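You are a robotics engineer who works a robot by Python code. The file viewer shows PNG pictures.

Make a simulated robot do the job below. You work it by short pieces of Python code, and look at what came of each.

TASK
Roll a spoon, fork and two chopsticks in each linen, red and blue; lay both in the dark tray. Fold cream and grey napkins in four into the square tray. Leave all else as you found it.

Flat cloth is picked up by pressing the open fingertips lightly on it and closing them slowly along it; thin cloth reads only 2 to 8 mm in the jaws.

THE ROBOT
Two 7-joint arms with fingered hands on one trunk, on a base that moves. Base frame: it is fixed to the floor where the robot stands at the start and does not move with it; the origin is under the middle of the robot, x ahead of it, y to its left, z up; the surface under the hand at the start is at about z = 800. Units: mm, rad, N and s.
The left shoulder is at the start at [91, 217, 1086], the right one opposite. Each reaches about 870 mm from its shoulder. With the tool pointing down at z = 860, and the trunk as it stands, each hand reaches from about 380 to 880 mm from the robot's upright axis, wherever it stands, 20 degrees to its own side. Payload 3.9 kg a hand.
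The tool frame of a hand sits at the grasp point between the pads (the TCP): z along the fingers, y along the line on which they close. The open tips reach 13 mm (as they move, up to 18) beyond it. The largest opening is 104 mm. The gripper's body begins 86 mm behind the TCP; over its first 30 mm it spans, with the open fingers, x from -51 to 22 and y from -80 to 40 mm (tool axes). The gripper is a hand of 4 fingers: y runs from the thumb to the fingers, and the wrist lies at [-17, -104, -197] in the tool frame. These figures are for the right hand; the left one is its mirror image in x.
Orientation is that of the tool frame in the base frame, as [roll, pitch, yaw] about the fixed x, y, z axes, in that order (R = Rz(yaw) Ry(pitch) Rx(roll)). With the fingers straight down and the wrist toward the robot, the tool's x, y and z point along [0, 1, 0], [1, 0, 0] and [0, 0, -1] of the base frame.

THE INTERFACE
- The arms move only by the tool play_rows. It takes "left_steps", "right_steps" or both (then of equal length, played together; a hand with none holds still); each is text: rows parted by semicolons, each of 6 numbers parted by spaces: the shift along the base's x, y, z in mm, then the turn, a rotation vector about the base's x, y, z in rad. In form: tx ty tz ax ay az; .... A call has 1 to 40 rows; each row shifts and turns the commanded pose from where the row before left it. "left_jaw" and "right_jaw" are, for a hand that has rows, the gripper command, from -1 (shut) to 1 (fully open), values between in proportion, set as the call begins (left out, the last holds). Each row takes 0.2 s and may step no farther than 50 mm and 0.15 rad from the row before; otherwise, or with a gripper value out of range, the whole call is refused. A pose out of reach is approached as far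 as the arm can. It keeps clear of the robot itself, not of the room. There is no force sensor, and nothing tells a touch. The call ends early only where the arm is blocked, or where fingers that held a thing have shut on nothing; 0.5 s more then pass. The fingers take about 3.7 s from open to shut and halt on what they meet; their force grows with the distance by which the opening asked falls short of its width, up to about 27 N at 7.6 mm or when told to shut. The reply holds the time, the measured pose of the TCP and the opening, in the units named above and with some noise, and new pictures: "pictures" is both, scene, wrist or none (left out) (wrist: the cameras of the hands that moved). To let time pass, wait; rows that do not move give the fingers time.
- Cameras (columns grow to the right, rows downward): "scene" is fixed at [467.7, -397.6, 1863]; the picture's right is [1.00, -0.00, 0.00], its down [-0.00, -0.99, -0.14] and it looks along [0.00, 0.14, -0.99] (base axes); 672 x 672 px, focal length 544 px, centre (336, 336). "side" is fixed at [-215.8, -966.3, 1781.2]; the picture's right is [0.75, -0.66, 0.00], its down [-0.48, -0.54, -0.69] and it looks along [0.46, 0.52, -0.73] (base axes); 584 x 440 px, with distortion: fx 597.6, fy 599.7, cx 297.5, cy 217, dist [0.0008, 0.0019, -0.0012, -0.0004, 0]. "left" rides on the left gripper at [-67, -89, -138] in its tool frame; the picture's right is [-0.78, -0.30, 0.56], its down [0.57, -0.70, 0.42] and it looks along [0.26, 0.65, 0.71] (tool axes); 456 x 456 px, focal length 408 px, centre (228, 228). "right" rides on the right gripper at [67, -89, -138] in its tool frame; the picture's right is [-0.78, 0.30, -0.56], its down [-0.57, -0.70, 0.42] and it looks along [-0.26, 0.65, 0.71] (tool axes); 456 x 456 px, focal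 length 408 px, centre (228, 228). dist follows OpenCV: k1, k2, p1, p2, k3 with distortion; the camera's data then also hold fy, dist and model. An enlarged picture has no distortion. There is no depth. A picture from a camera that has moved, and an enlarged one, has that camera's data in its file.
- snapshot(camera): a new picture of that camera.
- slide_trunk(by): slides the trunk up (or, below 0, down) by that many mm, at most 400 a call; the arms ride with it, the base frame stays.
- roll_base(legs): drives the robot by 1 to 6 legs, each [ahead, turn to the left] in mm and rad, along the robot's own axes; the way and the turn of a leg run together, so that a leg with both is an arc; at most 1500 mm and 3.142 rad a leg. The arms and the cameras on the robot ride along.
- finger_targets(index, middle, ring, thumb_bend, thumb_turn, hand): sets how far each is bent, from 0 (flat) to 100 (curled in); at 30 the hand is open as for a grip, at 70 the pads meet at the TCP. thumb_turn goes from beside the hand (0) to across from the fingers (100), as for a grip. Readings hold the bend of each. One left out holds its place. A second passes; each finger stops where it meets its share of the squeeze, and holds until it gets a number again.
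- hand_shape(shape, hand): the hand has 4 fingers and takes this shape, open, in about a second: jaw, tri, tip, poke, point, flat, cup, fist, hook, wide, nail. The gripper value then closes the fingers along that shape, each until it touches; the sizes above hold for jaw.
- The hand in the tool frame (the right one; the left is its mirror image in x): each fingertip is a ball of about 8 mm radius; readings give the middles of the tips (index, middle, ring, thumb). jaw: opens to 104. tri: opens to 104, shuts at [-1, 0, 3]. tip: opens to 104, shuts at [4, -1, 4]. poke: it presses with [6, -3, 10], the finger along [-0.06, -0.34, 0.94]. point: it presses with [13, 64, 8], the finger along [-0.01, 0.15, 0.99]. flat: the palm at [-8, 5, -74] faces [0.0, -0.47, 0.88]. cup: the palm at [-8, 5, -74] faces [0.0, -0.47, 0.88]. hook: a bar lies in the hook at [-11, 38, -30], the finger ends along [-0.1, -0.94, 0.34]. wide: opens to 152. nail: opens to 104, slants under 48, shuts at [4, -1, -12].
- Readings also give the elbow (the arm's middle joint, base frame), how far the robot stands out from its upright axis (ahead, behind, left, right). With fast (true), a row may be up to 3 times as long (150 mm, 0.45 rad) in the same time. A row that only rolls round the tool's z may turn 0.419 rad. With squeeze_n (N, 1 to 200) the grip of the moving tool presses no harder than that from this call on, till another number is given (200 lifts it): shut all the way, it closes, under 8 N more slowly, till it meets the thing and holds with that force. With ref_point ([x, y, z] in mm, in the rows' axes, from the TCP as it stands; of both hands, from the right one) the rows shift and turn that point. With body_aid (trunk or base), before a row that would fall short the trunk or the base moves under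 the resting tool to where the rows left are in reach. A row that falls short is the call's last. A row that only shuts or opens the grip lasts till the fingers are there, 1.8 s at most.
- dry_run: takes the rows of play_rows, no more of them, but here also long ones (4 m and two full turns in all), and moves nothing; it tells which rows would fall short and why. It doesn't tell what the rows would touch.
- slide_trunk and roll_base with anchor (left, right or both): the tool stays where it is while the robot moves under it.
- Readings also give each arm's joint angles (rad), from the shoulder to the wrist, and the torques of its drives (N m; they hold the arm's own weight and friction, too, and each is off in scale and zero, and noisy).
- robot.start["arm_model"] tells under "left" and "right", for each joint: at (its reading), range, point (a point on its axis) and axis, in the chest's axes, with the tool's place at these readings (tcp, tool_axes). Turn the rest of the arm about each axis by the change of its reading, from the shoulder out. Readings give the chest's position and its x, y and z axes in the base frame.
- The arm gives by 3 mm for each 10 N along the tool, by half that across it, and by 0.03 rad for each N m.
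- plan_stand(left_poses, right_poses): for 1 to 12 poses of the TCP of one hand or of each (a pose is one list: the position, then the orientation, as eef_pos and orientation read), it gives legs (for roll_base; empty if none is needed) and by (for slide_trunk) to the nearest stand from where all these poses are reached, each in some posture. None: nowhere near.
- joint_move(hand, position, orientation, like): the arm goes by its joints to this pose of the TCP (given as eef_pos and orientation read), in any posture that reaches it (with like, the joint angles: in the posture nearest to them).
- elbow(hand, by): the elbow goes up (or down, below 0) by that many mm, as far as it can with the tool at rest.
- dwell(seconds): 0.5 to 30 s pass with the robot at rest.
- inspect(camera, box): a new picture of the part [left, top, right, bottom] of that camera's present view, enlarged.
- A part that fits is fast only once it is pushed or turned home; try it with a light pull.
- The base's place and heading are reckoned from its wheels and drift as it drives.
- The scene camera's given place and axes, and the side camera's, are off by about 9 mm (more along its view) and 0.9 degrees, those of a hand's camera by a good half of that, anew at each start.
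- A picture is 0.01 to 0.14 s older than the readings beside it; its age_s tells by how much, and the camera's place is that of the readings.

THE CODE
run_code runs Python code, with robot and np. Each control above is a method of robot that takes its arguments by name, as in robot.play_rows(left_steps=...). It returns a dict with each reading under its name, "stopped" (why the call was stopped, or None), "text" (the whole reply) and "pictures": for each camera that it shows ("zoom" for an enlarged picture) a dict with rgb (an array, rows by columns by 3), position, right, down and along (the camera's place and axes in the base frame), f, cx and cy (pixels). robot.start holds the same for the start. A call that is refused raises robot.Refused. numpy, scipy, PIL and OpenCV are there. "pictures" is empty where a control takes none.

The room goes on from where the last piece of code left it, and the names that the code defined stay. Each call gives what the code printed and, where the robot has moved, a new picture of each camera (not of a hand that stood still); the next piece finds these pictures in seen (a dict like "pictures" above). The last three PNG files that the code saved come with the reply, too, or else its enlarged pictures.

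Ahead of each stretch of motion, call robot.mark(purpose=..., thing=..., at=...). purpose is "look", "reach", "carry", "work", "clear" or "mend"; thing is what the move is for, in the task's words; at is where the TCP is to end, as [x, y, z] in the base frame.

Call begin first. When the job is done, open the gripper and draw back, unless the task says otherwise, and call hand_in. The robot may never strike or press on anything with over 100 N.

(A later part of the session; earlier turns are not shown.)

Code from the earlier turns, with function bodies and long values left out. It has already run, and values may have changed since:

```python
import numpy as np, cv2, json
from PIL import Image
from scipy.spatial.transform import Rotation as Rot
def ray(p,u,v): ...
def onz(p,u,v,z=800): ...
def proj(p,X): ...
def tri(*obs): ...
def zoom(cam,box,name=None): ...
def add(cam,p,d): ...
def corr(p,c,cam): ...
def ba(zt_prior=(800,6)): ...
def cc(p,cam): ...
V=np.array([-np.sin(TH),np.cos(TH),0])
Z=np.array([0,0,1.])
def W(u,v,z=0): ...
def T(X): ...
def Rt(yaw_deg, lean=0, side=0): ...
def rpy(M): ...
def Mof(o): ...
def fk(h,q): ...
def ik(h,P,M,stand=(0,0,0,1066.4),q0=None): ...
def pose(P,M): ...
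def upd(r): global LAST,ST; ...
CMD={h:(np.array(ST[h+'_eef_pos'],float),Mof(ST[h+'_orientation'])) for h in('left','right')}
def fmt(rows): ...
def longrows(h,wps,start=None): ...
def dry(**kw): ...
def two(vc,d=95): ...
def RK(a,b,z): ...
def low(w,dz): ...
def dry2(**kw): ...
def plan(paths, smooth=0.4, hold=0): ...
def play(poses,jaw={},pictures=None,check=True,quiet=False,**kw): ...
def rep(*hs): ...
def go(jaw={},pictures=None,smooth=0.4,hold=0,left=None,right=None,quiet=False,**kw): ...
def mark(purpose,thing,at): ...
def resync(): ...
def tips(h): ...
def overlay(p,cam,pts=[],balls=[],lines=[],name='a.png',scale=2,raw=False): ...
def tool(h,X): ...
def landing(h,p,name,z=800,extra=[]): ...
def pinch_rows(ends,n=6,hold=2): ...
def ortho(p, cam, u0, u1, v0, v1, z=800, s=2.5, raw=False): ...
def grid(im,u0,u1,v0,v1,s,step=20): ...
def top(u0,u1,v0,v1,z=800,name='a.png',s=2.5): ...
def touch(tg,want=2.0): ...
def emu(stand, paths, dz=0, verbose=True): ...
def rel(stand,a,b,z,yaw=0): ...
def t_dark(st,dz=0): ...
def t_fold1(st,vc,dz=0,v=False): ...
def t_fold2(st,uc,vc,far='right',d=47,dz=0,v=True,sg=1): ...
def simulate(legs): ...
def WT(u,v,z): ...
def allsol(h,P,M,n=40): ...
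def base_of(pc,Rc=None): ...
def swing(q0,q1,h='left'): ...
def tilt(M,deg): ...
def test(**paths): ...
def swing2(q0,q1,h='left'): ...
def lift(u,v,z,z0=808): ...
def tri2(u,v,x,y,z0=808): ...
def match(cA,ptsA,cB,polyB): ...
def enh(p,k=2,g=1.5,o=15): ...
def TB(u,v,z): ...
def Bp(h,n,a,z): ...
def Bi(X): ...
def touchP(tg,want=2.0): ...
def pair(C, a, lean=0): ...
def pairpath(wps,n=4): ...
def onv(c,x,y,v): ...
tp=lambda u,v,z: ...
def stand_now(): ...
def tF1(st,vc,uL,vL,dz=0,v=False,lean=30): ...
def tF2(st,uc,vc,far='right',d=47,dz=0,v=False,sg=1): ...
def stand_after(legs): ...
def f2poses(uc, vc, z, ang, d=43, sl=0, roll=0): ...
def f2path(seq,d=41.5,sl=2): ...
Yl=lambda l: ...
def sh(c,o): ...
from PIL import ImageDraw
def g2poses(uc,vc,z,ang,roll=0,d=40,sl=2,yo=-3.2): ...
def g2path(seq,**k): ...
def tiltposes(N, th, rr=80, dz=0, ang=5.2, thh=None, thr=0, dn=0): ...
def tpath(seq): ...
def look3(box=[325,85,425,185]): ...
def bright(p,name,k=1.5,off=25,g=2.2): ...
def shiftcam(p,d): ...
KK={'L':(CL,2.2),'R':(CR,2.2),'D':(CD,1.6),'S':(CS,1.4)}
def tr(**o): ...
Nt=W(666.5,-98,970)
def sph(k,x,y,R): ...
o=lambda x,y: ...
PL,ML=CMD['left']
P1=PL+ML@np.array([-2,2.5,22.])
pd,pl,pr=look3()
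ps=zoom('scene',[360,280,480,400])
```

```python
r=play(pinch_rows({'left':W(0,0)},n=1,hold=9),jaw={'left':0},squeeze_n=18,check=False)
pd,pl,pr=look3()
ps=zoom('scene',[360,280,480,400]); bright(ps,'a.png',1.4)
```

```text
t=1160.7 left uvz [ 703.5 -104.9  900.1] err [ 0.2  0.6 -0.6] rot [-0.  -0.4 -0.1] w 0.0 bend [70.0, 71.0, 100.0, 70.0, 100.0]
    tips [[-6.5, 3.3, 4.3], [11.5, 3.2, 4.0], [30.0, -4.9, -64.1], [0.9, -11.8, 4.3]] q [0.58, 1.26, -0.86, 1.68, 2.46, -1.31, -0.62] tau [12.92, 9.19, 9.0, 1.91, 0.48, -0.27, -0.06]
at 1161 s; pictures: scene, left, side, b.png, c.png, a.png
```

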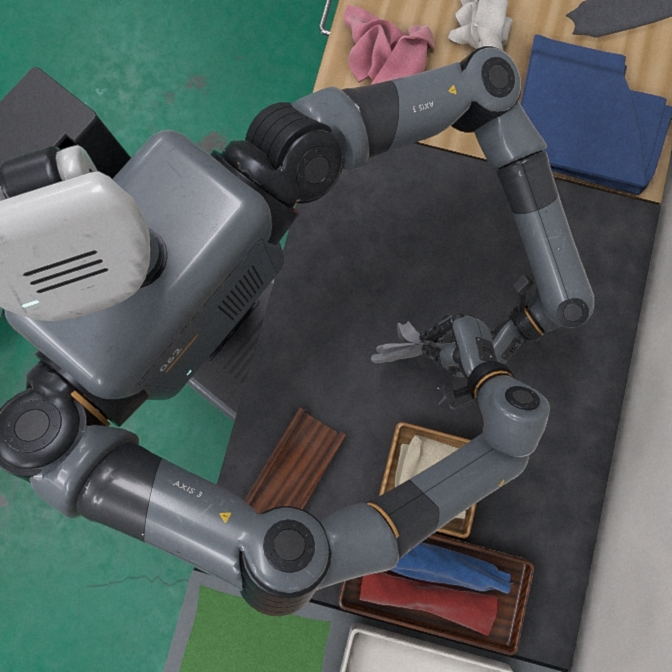

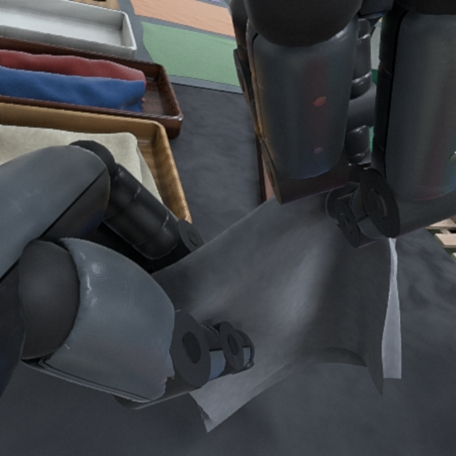

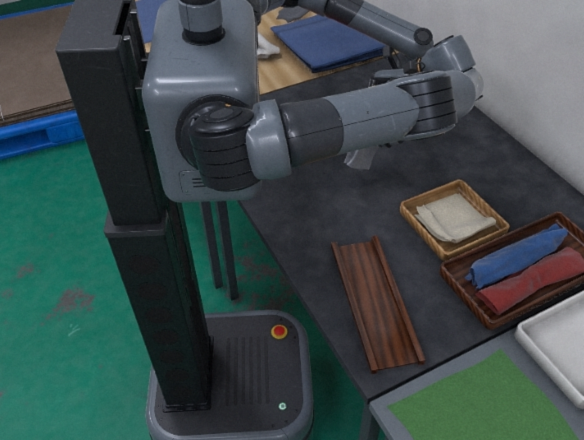

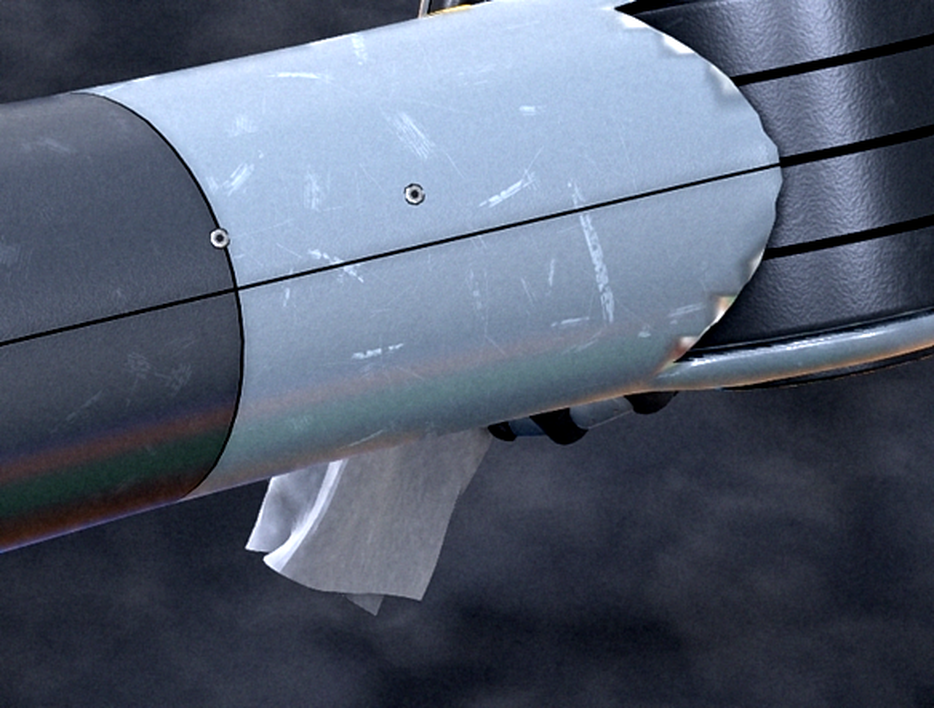

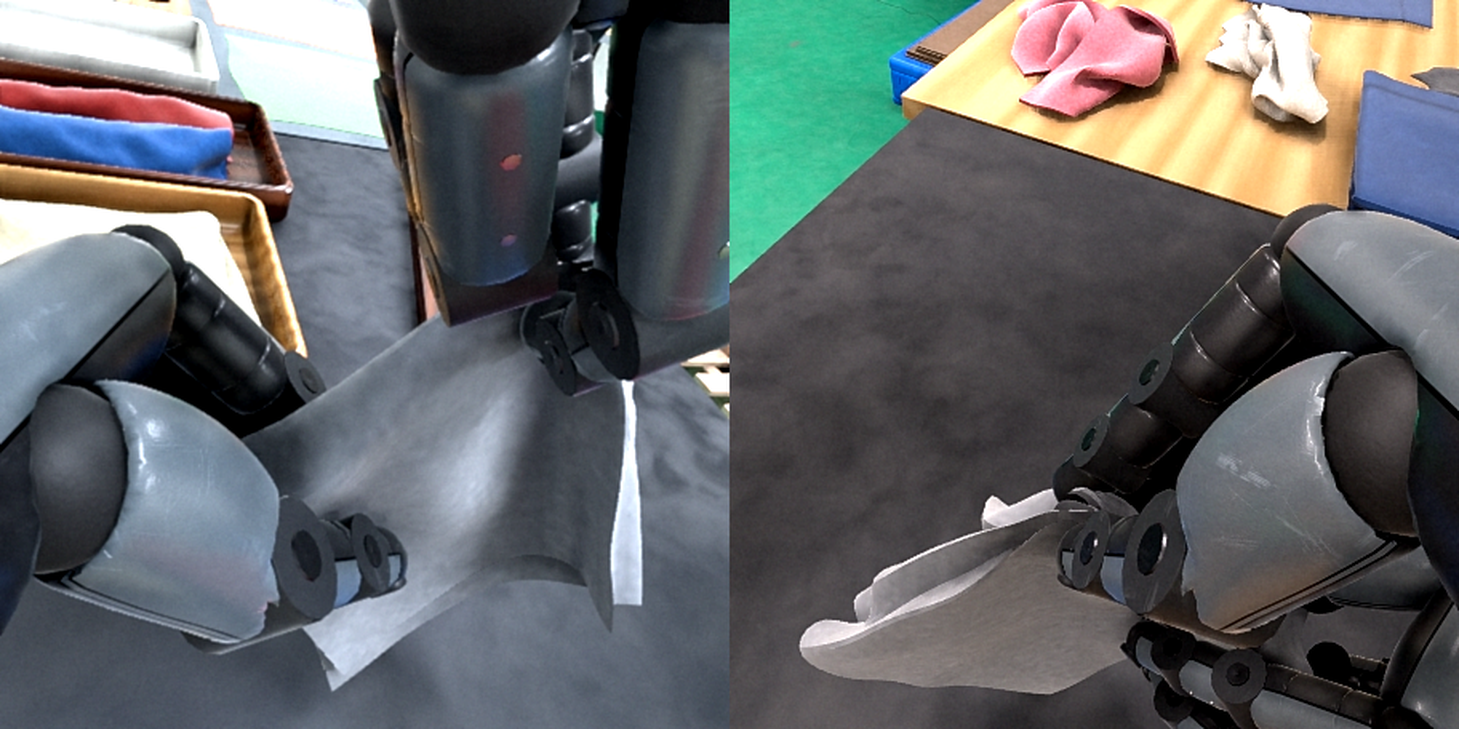

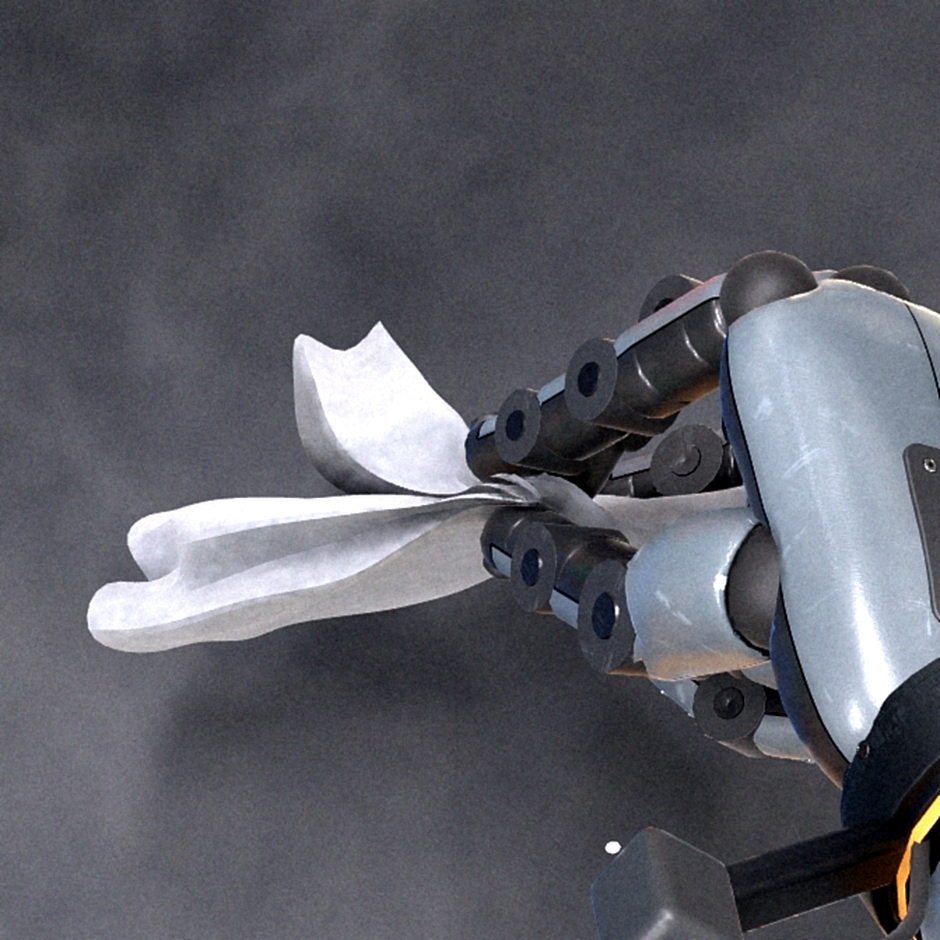

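```python
def hposes(N,th=0,thr=0,ang=5.2,roll=0,phi=None,a=75,b=21,c=-2.5,t0=6):
    # N told right TCP; th tilt of the pair; roll about pair line; phi: direction (from straight down toward +v) of the far pinch's offset
    q=g2poses(0,0,0,ang); e=W(np.cos(np.radians(ang)),np.sin(np.radians(ang))); n=np.cross(Z,e)
    R=lambda x:Rot.from_rotvec(n*np.radians(x)).as_matrix(); Q=lambda x:Rot.from_rotvec(e*np.radians(x)).as_matrix()
    if phi is None: phi=roll
    PN=W(*N); off=a*e+Q(phi)@(-b*Z+c*n)
    return {'right':(PN,Q(roll)@R(thr)@q['right'][1]),'left':(PN+R(th)@off,Q(roll)@R(th+t0)@q['left'][1])}
def hpath(seq):
    out={'left':[],'right':[]}
    for kw,sp in seq:
        q=hposes(**kw)
        for h in out: out[h].append((*q[h],sp))
    return out
print(np.round(T(hposes((673,-106,975),52,30,a=78,b=22,t0=0)['left'][0]),1),np.round(T(CMD['left'][0]),1))
P=hpath([(dict(N=(684,-120,972),th=35,thr=20,a=77.3,t0=2),70),(dict(N=(695,-136,965),th=17,thr=10,a=76.3,t0=4),70),(dict(N=(706,-152,955),th=0,thr=0),70)])
if test(**P):
    mark('carry','grey napkin',W(706,-152,955))
    r=go(**P,squeeze_n=14)
    pd,pl,pr=look3([350,90,450,190])
    ps=zoom('scene',[380,310,510,440]); bright(ps,'a.png',1.4)
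```

```text
[ 703.8 -105.7  900. ] [ 703.3 -105.4  900.7]
9 every row is in reach
t=1163.0 left uvz [ 780.8 -147.6  934.1] err [-0.1  0.1  0.1] rot [-0.3 -0.3 -0.2] w 0.0 bend [70.0, 71.0, 100.0, 70.0, 100.0]
    tips [[-6.7, 2.4, 4.5], [11.5, 3.2, 4.0], [30.0, -4.9, -64.1], [0.8, -13.2, 3.5]] q [0.73, 1.45, -0.9, 2.11, 1.84, -0.84, -0.44] tau [12.24, 8.16, 9.8, 1.07, -0.57, 0.55, 0.0]
t=1163.0 right uvz [ 705.  -151.9  955.1] err [-1.   0.1  0.1] rot [-0.1  0.1  0.2] w 0.0 bend [70.0, 71.0, 100.0, 66.0, 100.0]
    tips [[6.6, 0.8, 3.9], [-11.1, 1.5, 4.4], [-29.7, -5.1, -64.2], [-3.0, -14.4, 3.3]] q [1.73, 0.5, -1.86, 1.51, -0.58, 0.67, 1.84] tau [16.39, 4.92, 8.21, -2.51, 1.1, -0.1, 0.11]
at 1164 s; pictures: scene, right, left, side, b.png, c.png, a.png
```

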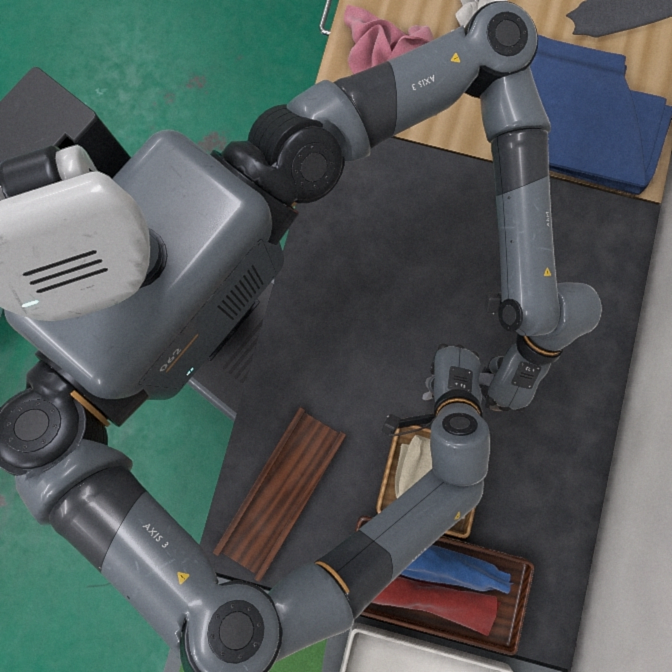

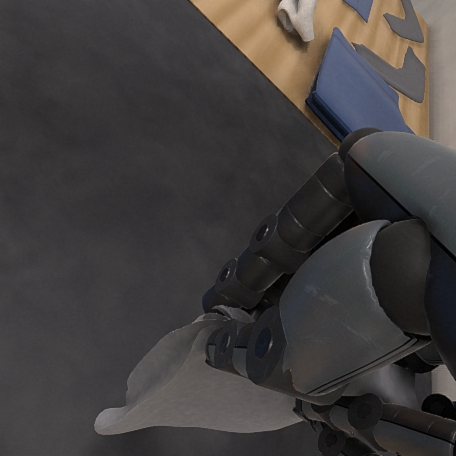

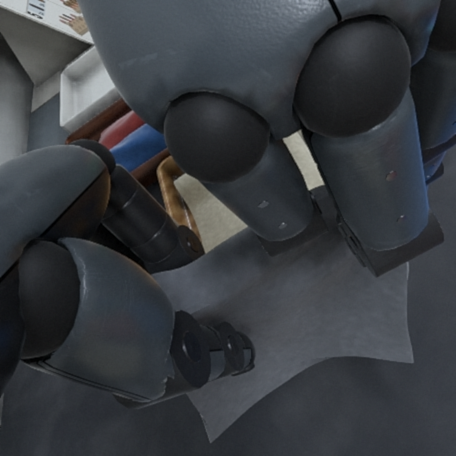

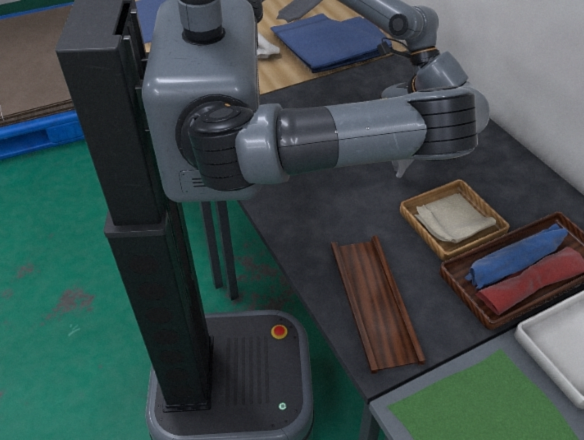

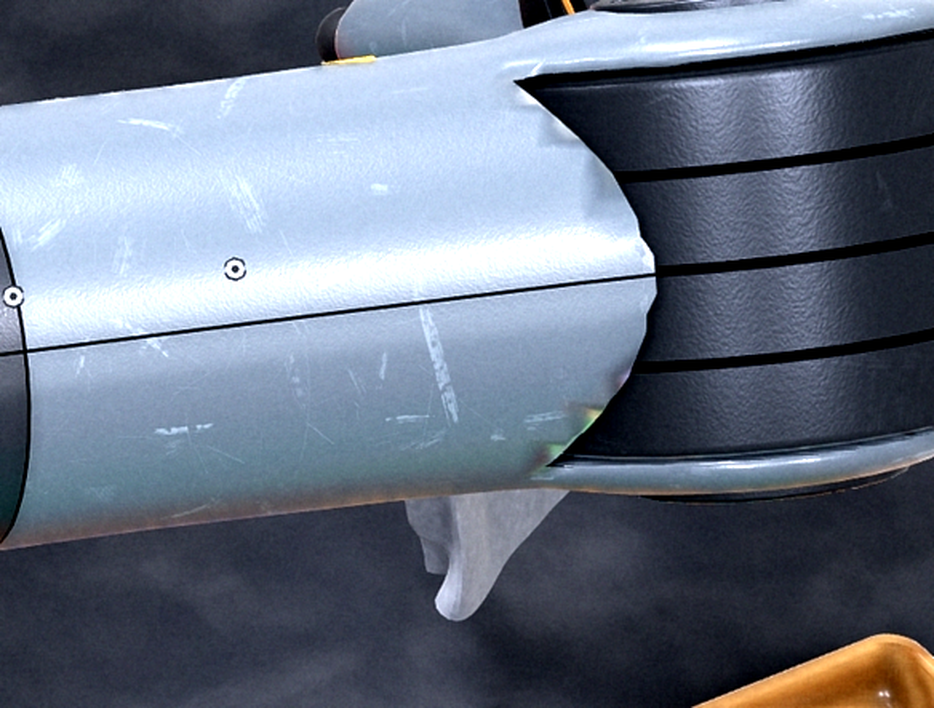

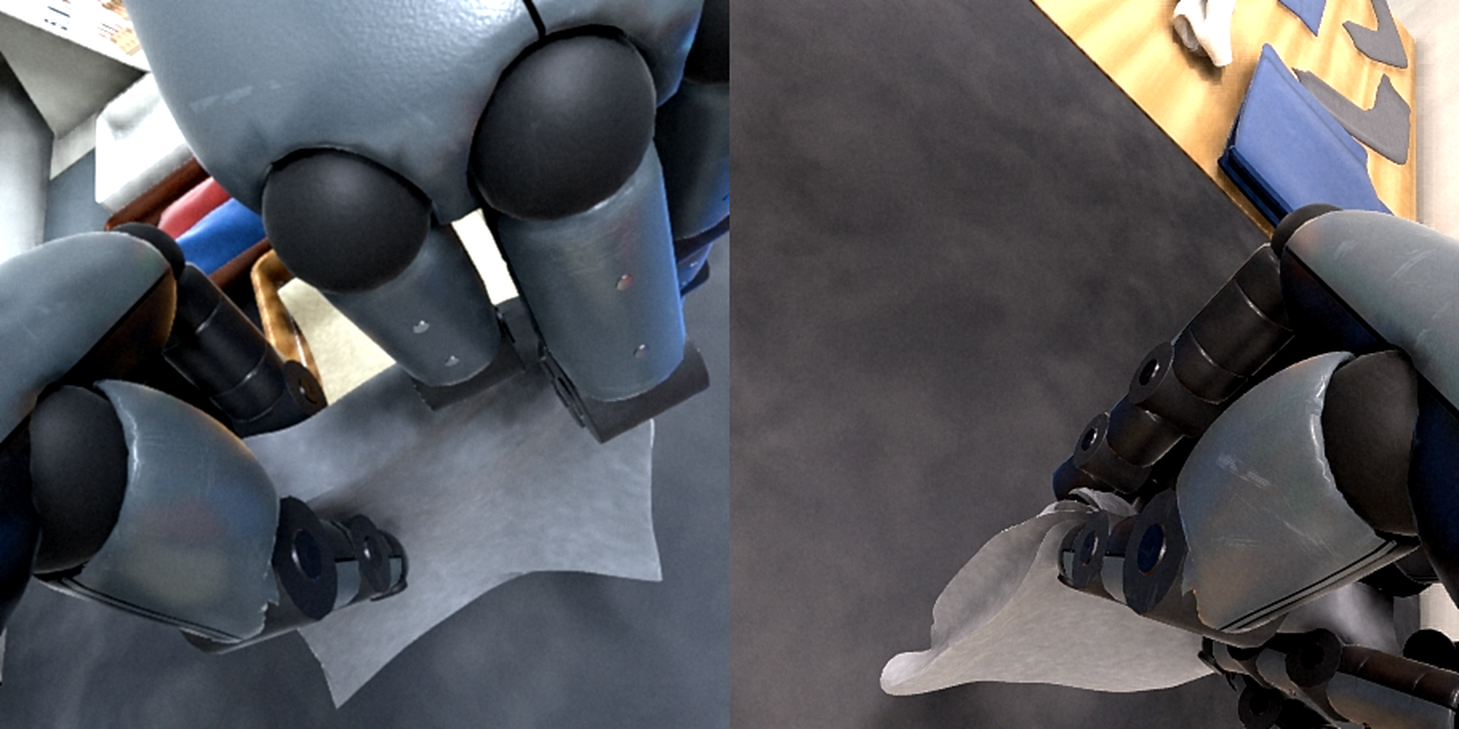

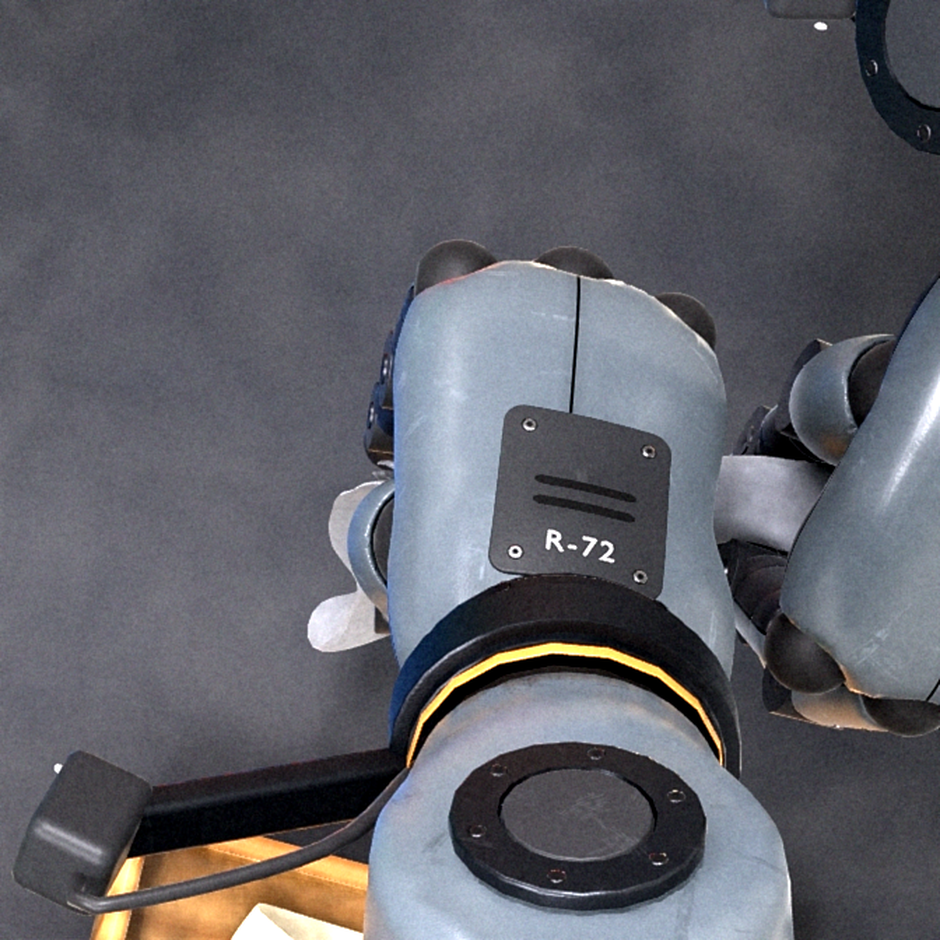

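```python
def rotcam(p,dx,dy):
    q=dict(p); q['cx']=p['cx']+dx; q['cy']=p['cy']+dy; return q
KK={'L':(rotcam(shiftcam(pl,(-0.5,7,0)),-1.3,13),1.6),'R':(shiftcam(pr,(-6.5,12,0)),1.6),'D':(cc(pd,'side'),1.6),'S':(cc(ps,'scene'),1.4)}
print('A-',tr(D=(455,612),S=(315,630),R=(888-729.6,680)))
print('A- inner lip',tr(D=(430,572),R=(932-729.6,640)))
def onv(k,x,y,v):
    q,s=KK[k]; o,d=ray(q,x/s,y/s); t=(v-o@V)/(d@V); return np.round(T(o+t*d))
for v in(-150,-140,-130,-120):
    print(v,'B+',onv('L',338,706,v),'A+',onv('L',660,580,v),'mid',onv('L',540,572,v),'apex',onv('L',325,408,v),onv('L',395,365,v),'| edge-',onv('D',565,492,v),onv('R',1130-729.6,692,v),onv('R',1210-729.6,675,v))
pl2=zoom('left',[170,330,300,456]); bright(pl2,'a.png',1.6,25,3.2)
pr2=zoom('right',[290,350,456,456]); bright(pr2,'b.png',1.6,15,3.5)
```

```text
A- (array([ 703.3, -181.8,  850.8]), [1.0, 0.9, 1.8])
A- inner lip (array([ 707.4, -164. ,  852.7]), [1.1, 1.1])
-150 B+ [ 879. -150.  764.] A+ [ 711. -150.  730.] mid [ 755. -150.  809.] apex [ 769. -150.  965.] [ 749. -150.  966.] | edge- [ 768. -150.  852.] [ 780. -150.  876.] [ 773. -150.  925.]
-140 B+ [ 864. -140.  796.] A+ [ 713. -140.  765.] mid [ 752. -140.  836.] apex [ 765. -140.  977.] [ 747. -140.  978.] | edge- [ 776. -140.  841.] [ 799. -140.  849.] [ 791. -140.  904.]
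-130 B+ [ 849. -130.  828.] A+ [ 715. -130.  800.] mid [ 750. -130.  863.] apex [ 761. -130.  988.] [ 745. -130.  989.] | edge- [ 785. -130.  830.] [ 817. -130.  822.] [ 809. -130.  884.]
-120 B+ [ 834. -120.  859.] A+ [ 717. -120.  836.] mid [ 747. -120.  891.] apex [ 757. -120. 1000.] [ 743. -120. 1001.] | edge- [ 793. -120.  819.] [ 836. -120.  795.] [ 826. -120.  863.]
at 1164 s; pictures: a.png, b.png
```

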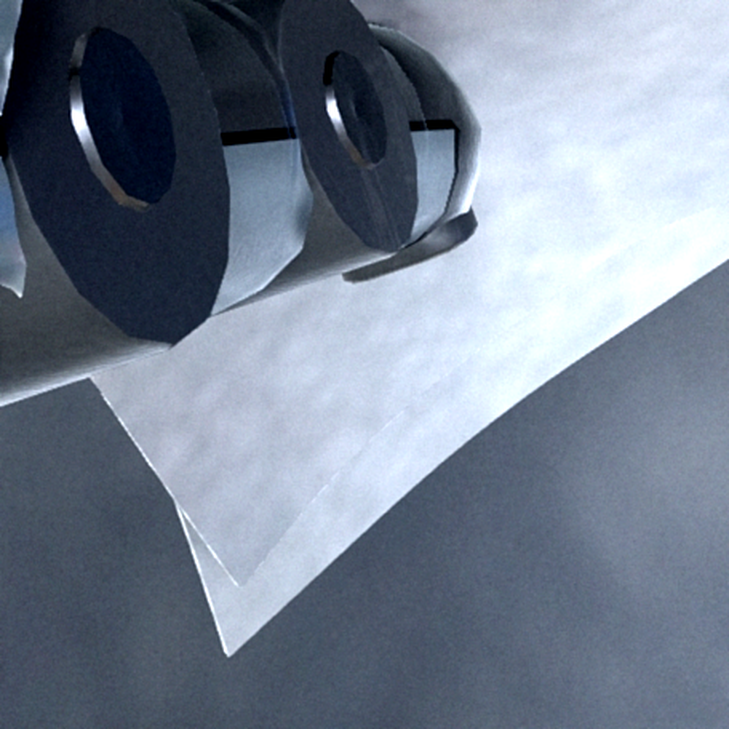

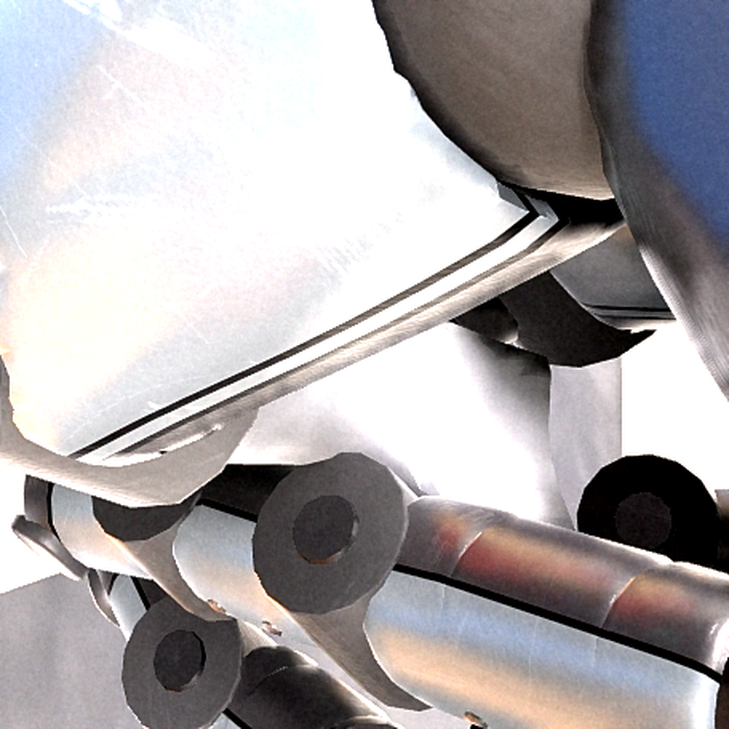

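```python
G=dict(a=70.5,b=33.5,t0=13,ang=6.2)
def hp(u,v,z,roll,phi,sp,**k): return (dict(N=(u,v,z),roll=roll,phi=phi,**{**G,**k}),sp)
seq=[hp(724,-200,926,15,15,70),hp(727,-238,903,20,28,55),hp(727,-268,880,20,42,50),hp(727,-300,862,20,58,45),hp(727,-335,858,30,68,40),hp(727,-349,860,43,73,30)]
P=hpath(seq)
for w in P['left']: print(np.round(T(w[0]),1))
test(**P)
P2=hpath(seq+[hp(727,-359,860,45,73,30),hp(727,-364,864,45,73,30),hp(727,-390,880,42,73,50),hp(727,-400,930,20,50,80)])
test(**P2)
```

```text
[ 793.4 -186.2  893. ]
[ 795.6 -216.9  872.2]
[ 794.9 -239.9  853.4]
[ 794.2 -265.5  842.1]
[ 793.8 -297.4  843.1]
[ 793.7 -310.3  847.8]
25 every row is in reach
34 every row is in reach
at 1164 s; pictures: scene, side
```

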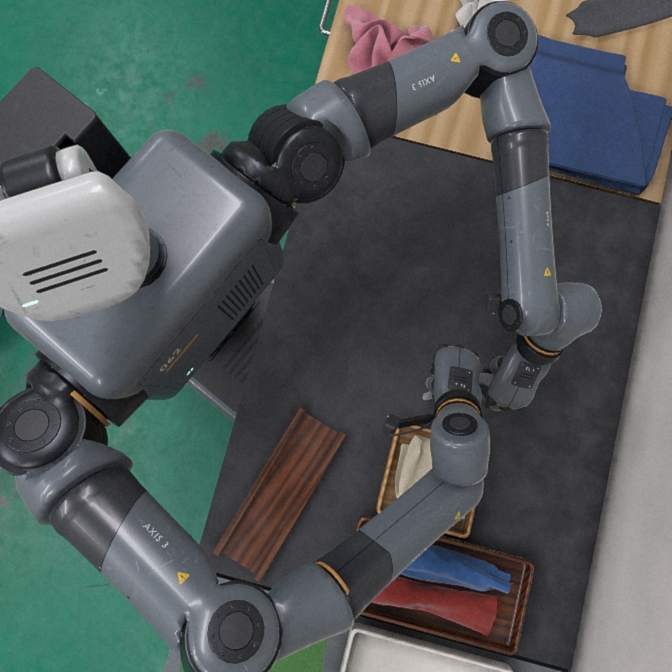

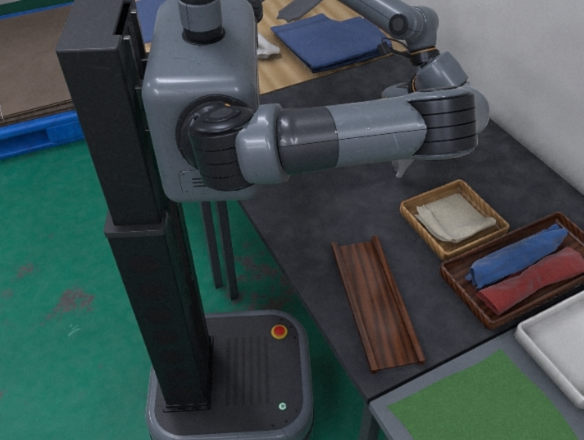

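```python
seq=[hp(715,-174,931,6,6,70,a=73,b=27,t0=10),hp(724,-202,918,15,15,60),hp(727,-238,901,20,28,55),hp(727,-268,880,20,42,50),hp(727,-300,863,20,58,45),hp(727,-333,859,30,68,40),hp(727,-347,861,43,73,30)]
P=hpath(seq)
mark('carry','grey napkin',W(727,-359,861))
r=go(**P)
pd,pl,pr=look3([395,165,505,275])
im,_,_=top(650,880,-430,-210,z=820,name='a.png',s=3.5)
```

```text
t=1169.4 left uvz [ 794.4 -307.7  848.1] err [ 0.7  0.6 -0.7] rot [-0.3  0.1 -0. ] w 0.0 bend [70.0, 71.0, 100.0, 70.0, 100.0]
    tips [[-6.8, 3.6, 4.0], [11.5, 3.2, 4.0], [30.0, -4.9, -64.1], [0.8, -13.2, 3.5]] q [1.25, 0.37, -1.31, 0.99, 1.59, -1.49, -0.1] tau [20.22, 4.55, 6.86, 1.68, -1.0, -0.27, -0.04]
t=1169.4 right uvz [ 726.7 -347.   860.8] err [-0.3 -0.  -0.2] rot [-0.   0.   0.2] w 0.0 bend [70.0, 71.0, 100.0, 66.0, 100.0]
    tips [[6.6, 0.8, 3.9], [-11.1, 1.5, 4.4], [-29.7, -5.1, -64.2], [-3.0, -14.4, 3.3]] q [1.01, 0.53, -1.6, 0.74, -0.13, 1.49, 0.94] tau [17.87, 5.27, 5.79, 0.02, 0.78, 0.59, 0.13]
at 1169 s; pictures: scene, right, left, side, b.png, c.png, a.png
```

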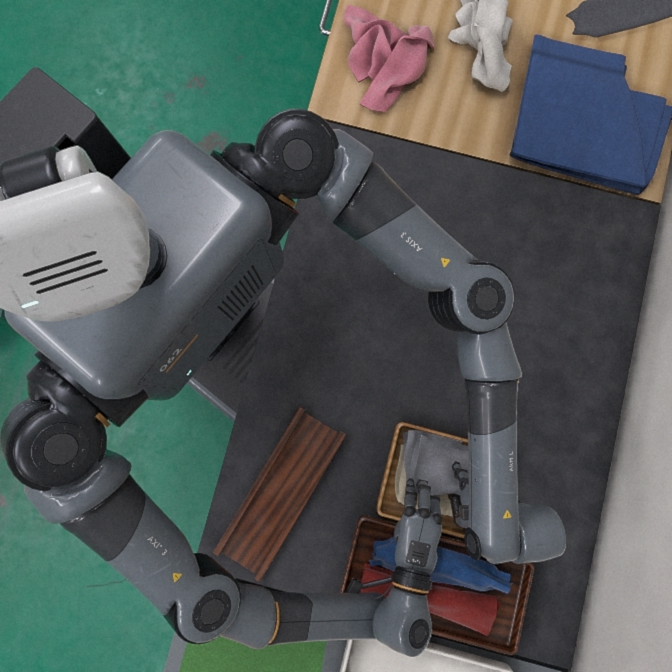

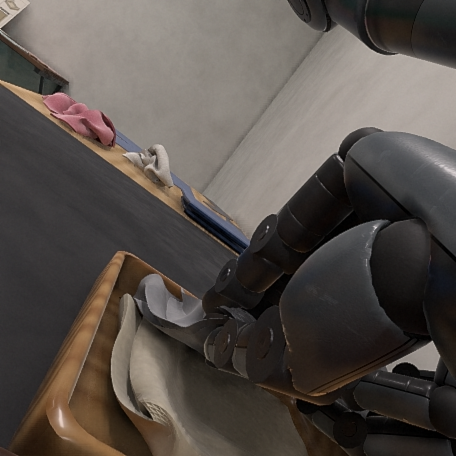

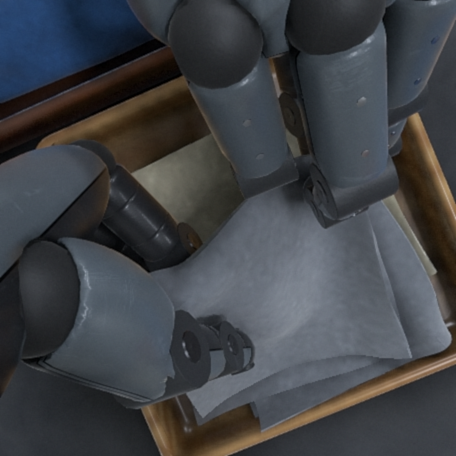

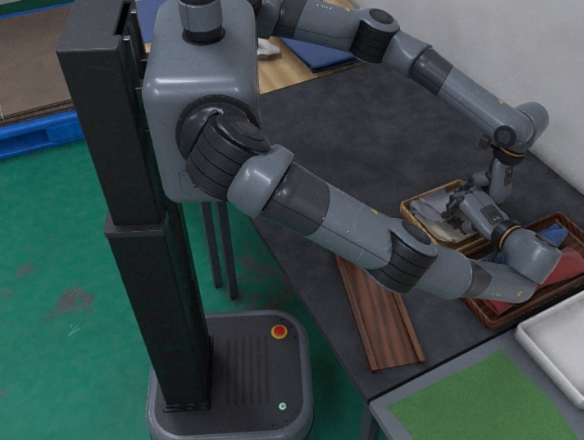

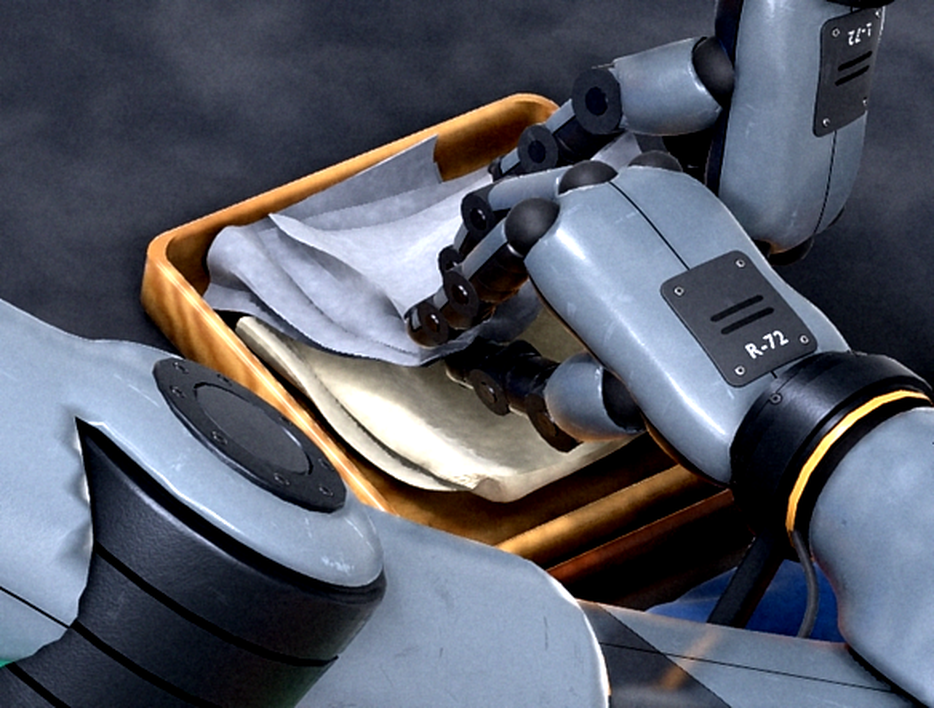

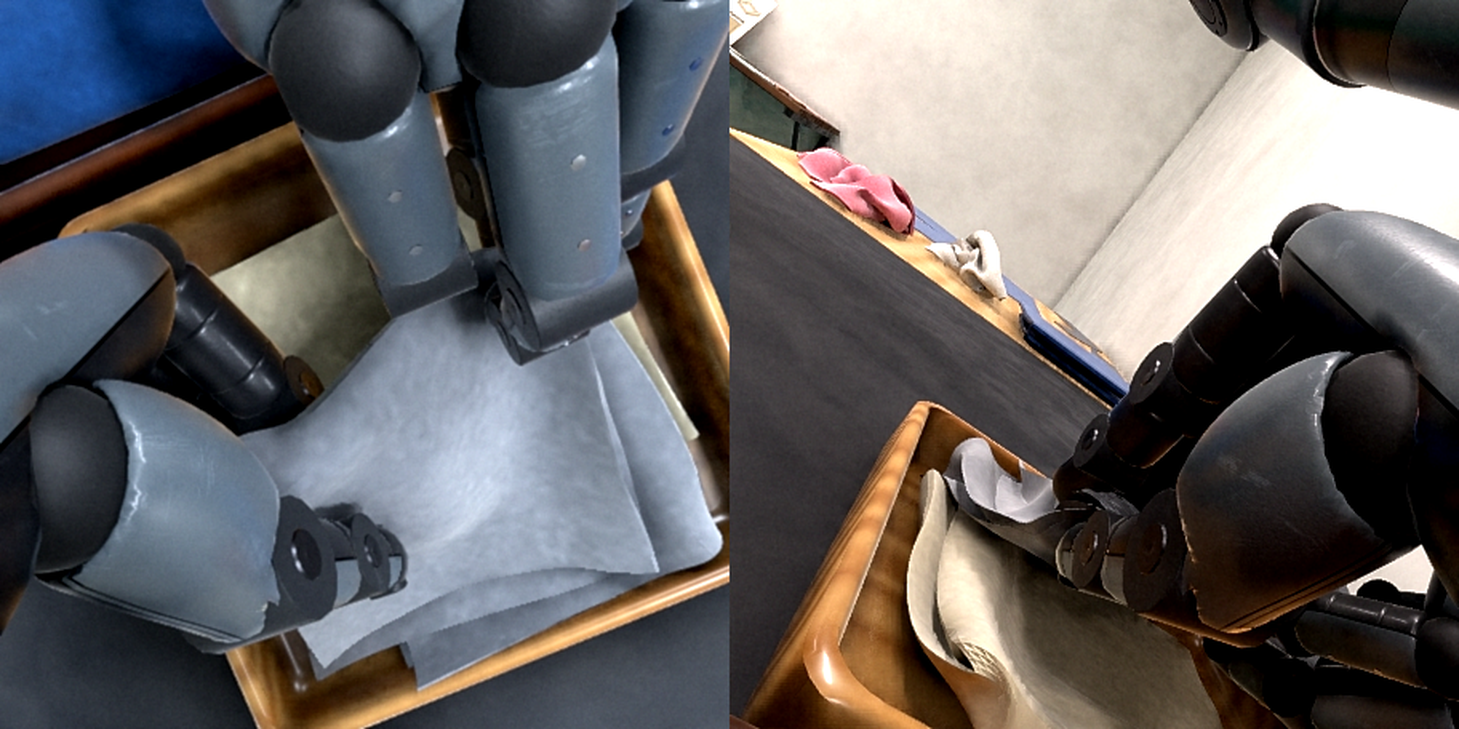

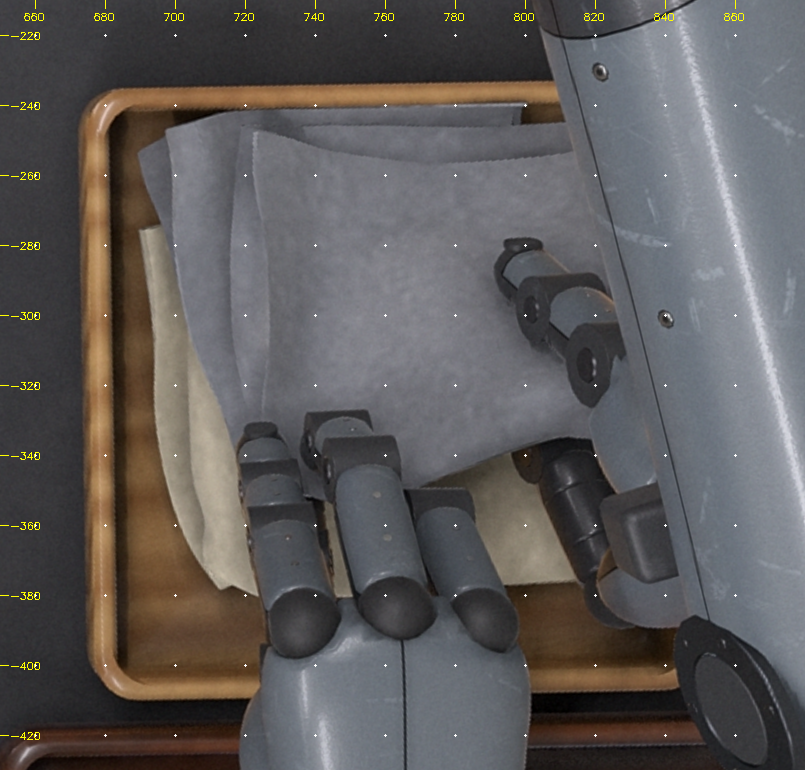

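```python
ps=zoom('scene',[385,415,485,515]); bright(ps,'a.png',1.5,25,2.0)
pl2=zoom('left',[150,150,456,456]); bright(pl2,'c.png',2.2,25,2.2)
pd=zoom('side',[400,170,475,245]); bright(pd,'b.png',1.7,25,2.0)
KK={'L':(rotcam(shiftcam(pl2,(-0.5,7,0)),-1.3*1.49,13*1.49),2.2),'D':(cc(pd,'side'),1.7),'S':(cc(ps,'scene'),1.5)}
```

```text
at 1169 s; pictures: a.png, c.png, b.png
```

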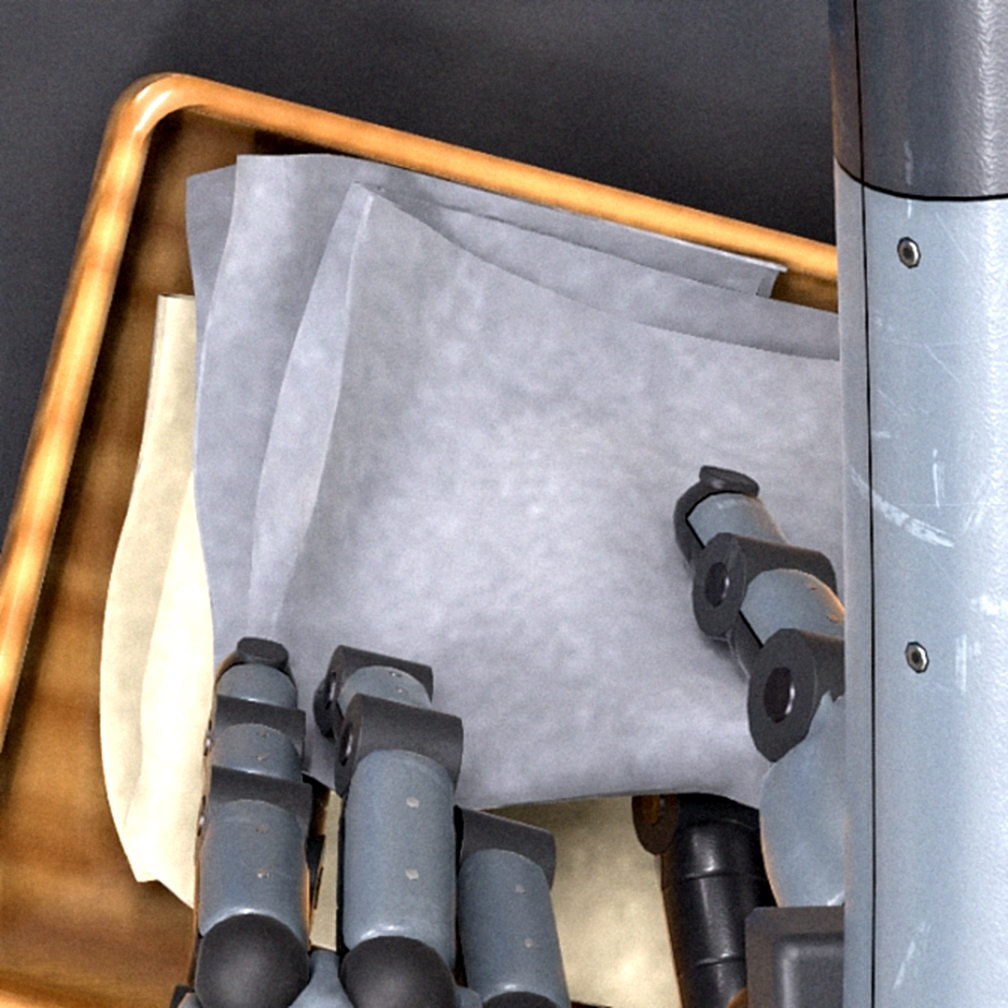

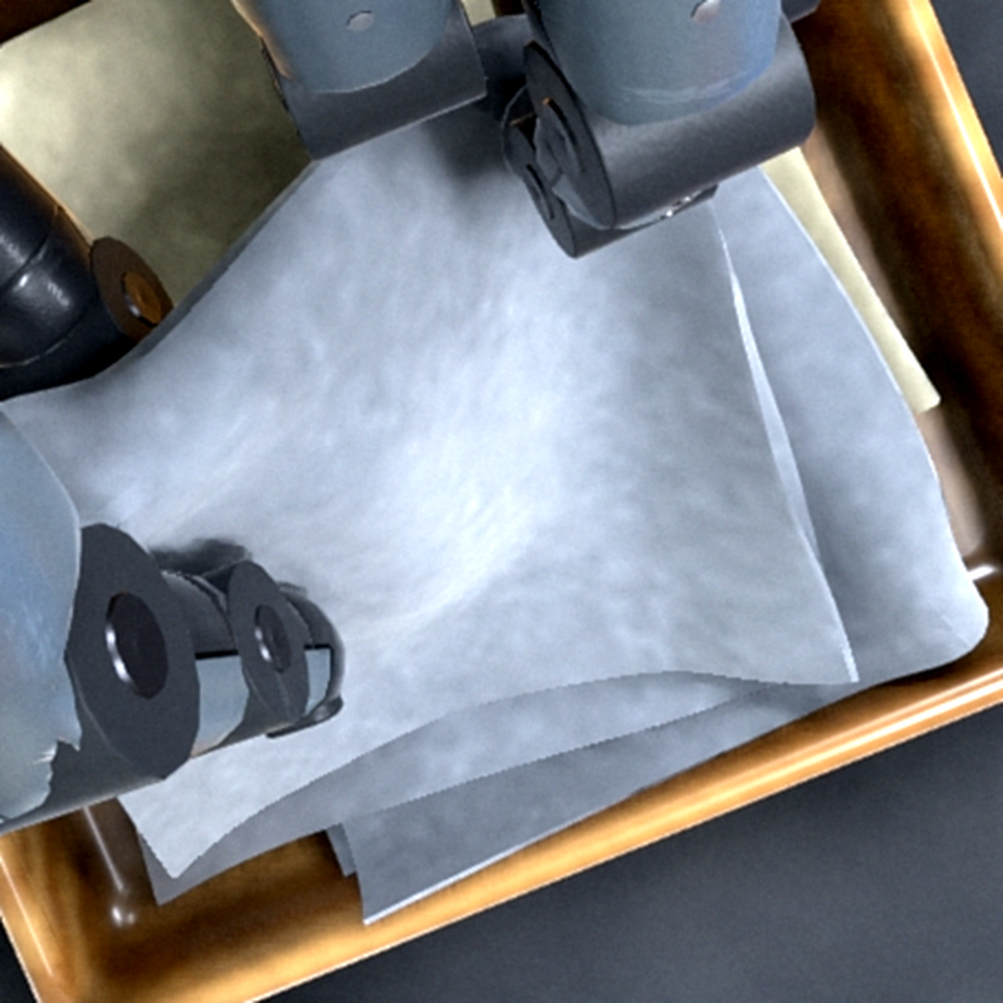

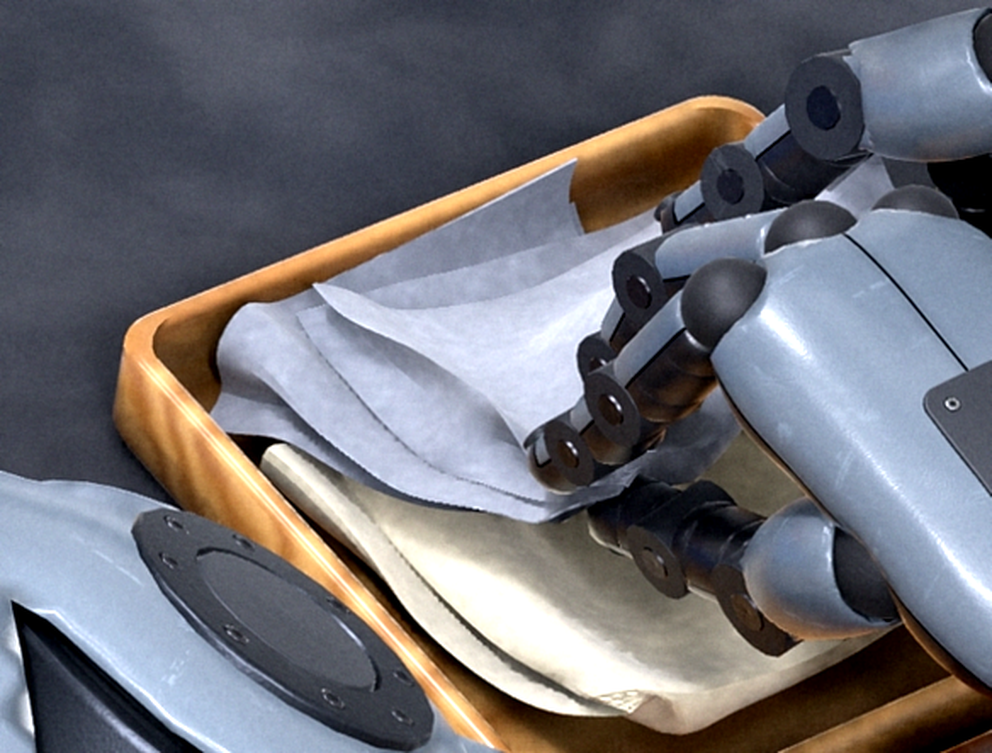

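```python
print('B-',tr(S=(787,268),D=(577,159),L=(365,922)),'A+',tr(S=(372,195),D=(314,285),L=(857,680)))
def onzk(k,x,y,z):
    q,s=KK[k]; return np.round(T(onz(q,x/s,y/s,z)))
print('B+',[onzk('L',177,876,z) for z in(820,830)],[onzk('L',160,903,z) for z in(820,830)])
seq=[hp(727,-325,890,30,52,55),hp(724,-282,935,12,18,70),hp(717,-235,963,2,2,80,th=12,thr=8,t0=12),hp(709,-200,975,0,0,80,th=28,thr=20,t0=11),hp(703,-180,978,0,0,70,th=42,thr=30,t0=10)]
P=hpath(seq)
test(**P)
PL,ML=P['left'][-1][:2]
for sgn in(1,-1):
    M2=ML@Rot.from_rotvec([np.radians(18*sgn),0,0]).as_matrix(); print(sgn,'thumb at',np.round(ML.T@(M2@np.array([0,-44,3.]))))
print(np.round(T(PL),1))
```

```text
B- (array([ 798.8, -239.1,  829.2]), [0.6, 0.4, 0.8]) A+ (array([ 721.1, -246.8,  831.2]), [0.5, 0.5, 0.7])
B+ [array([ 825., -252.,  820.]), array([ 822., -256.,  830.])] [array([ 829., -249.,  820.]), array([ 826., -253.,  830.])]
18 every row is in reach
1 thumb at [  0. -43. -11.]
-1 thumb at [ -0. -41.  16.]
[ 733.1 -179.2  905.9]
at 1169 s; pictures: scene, side
```

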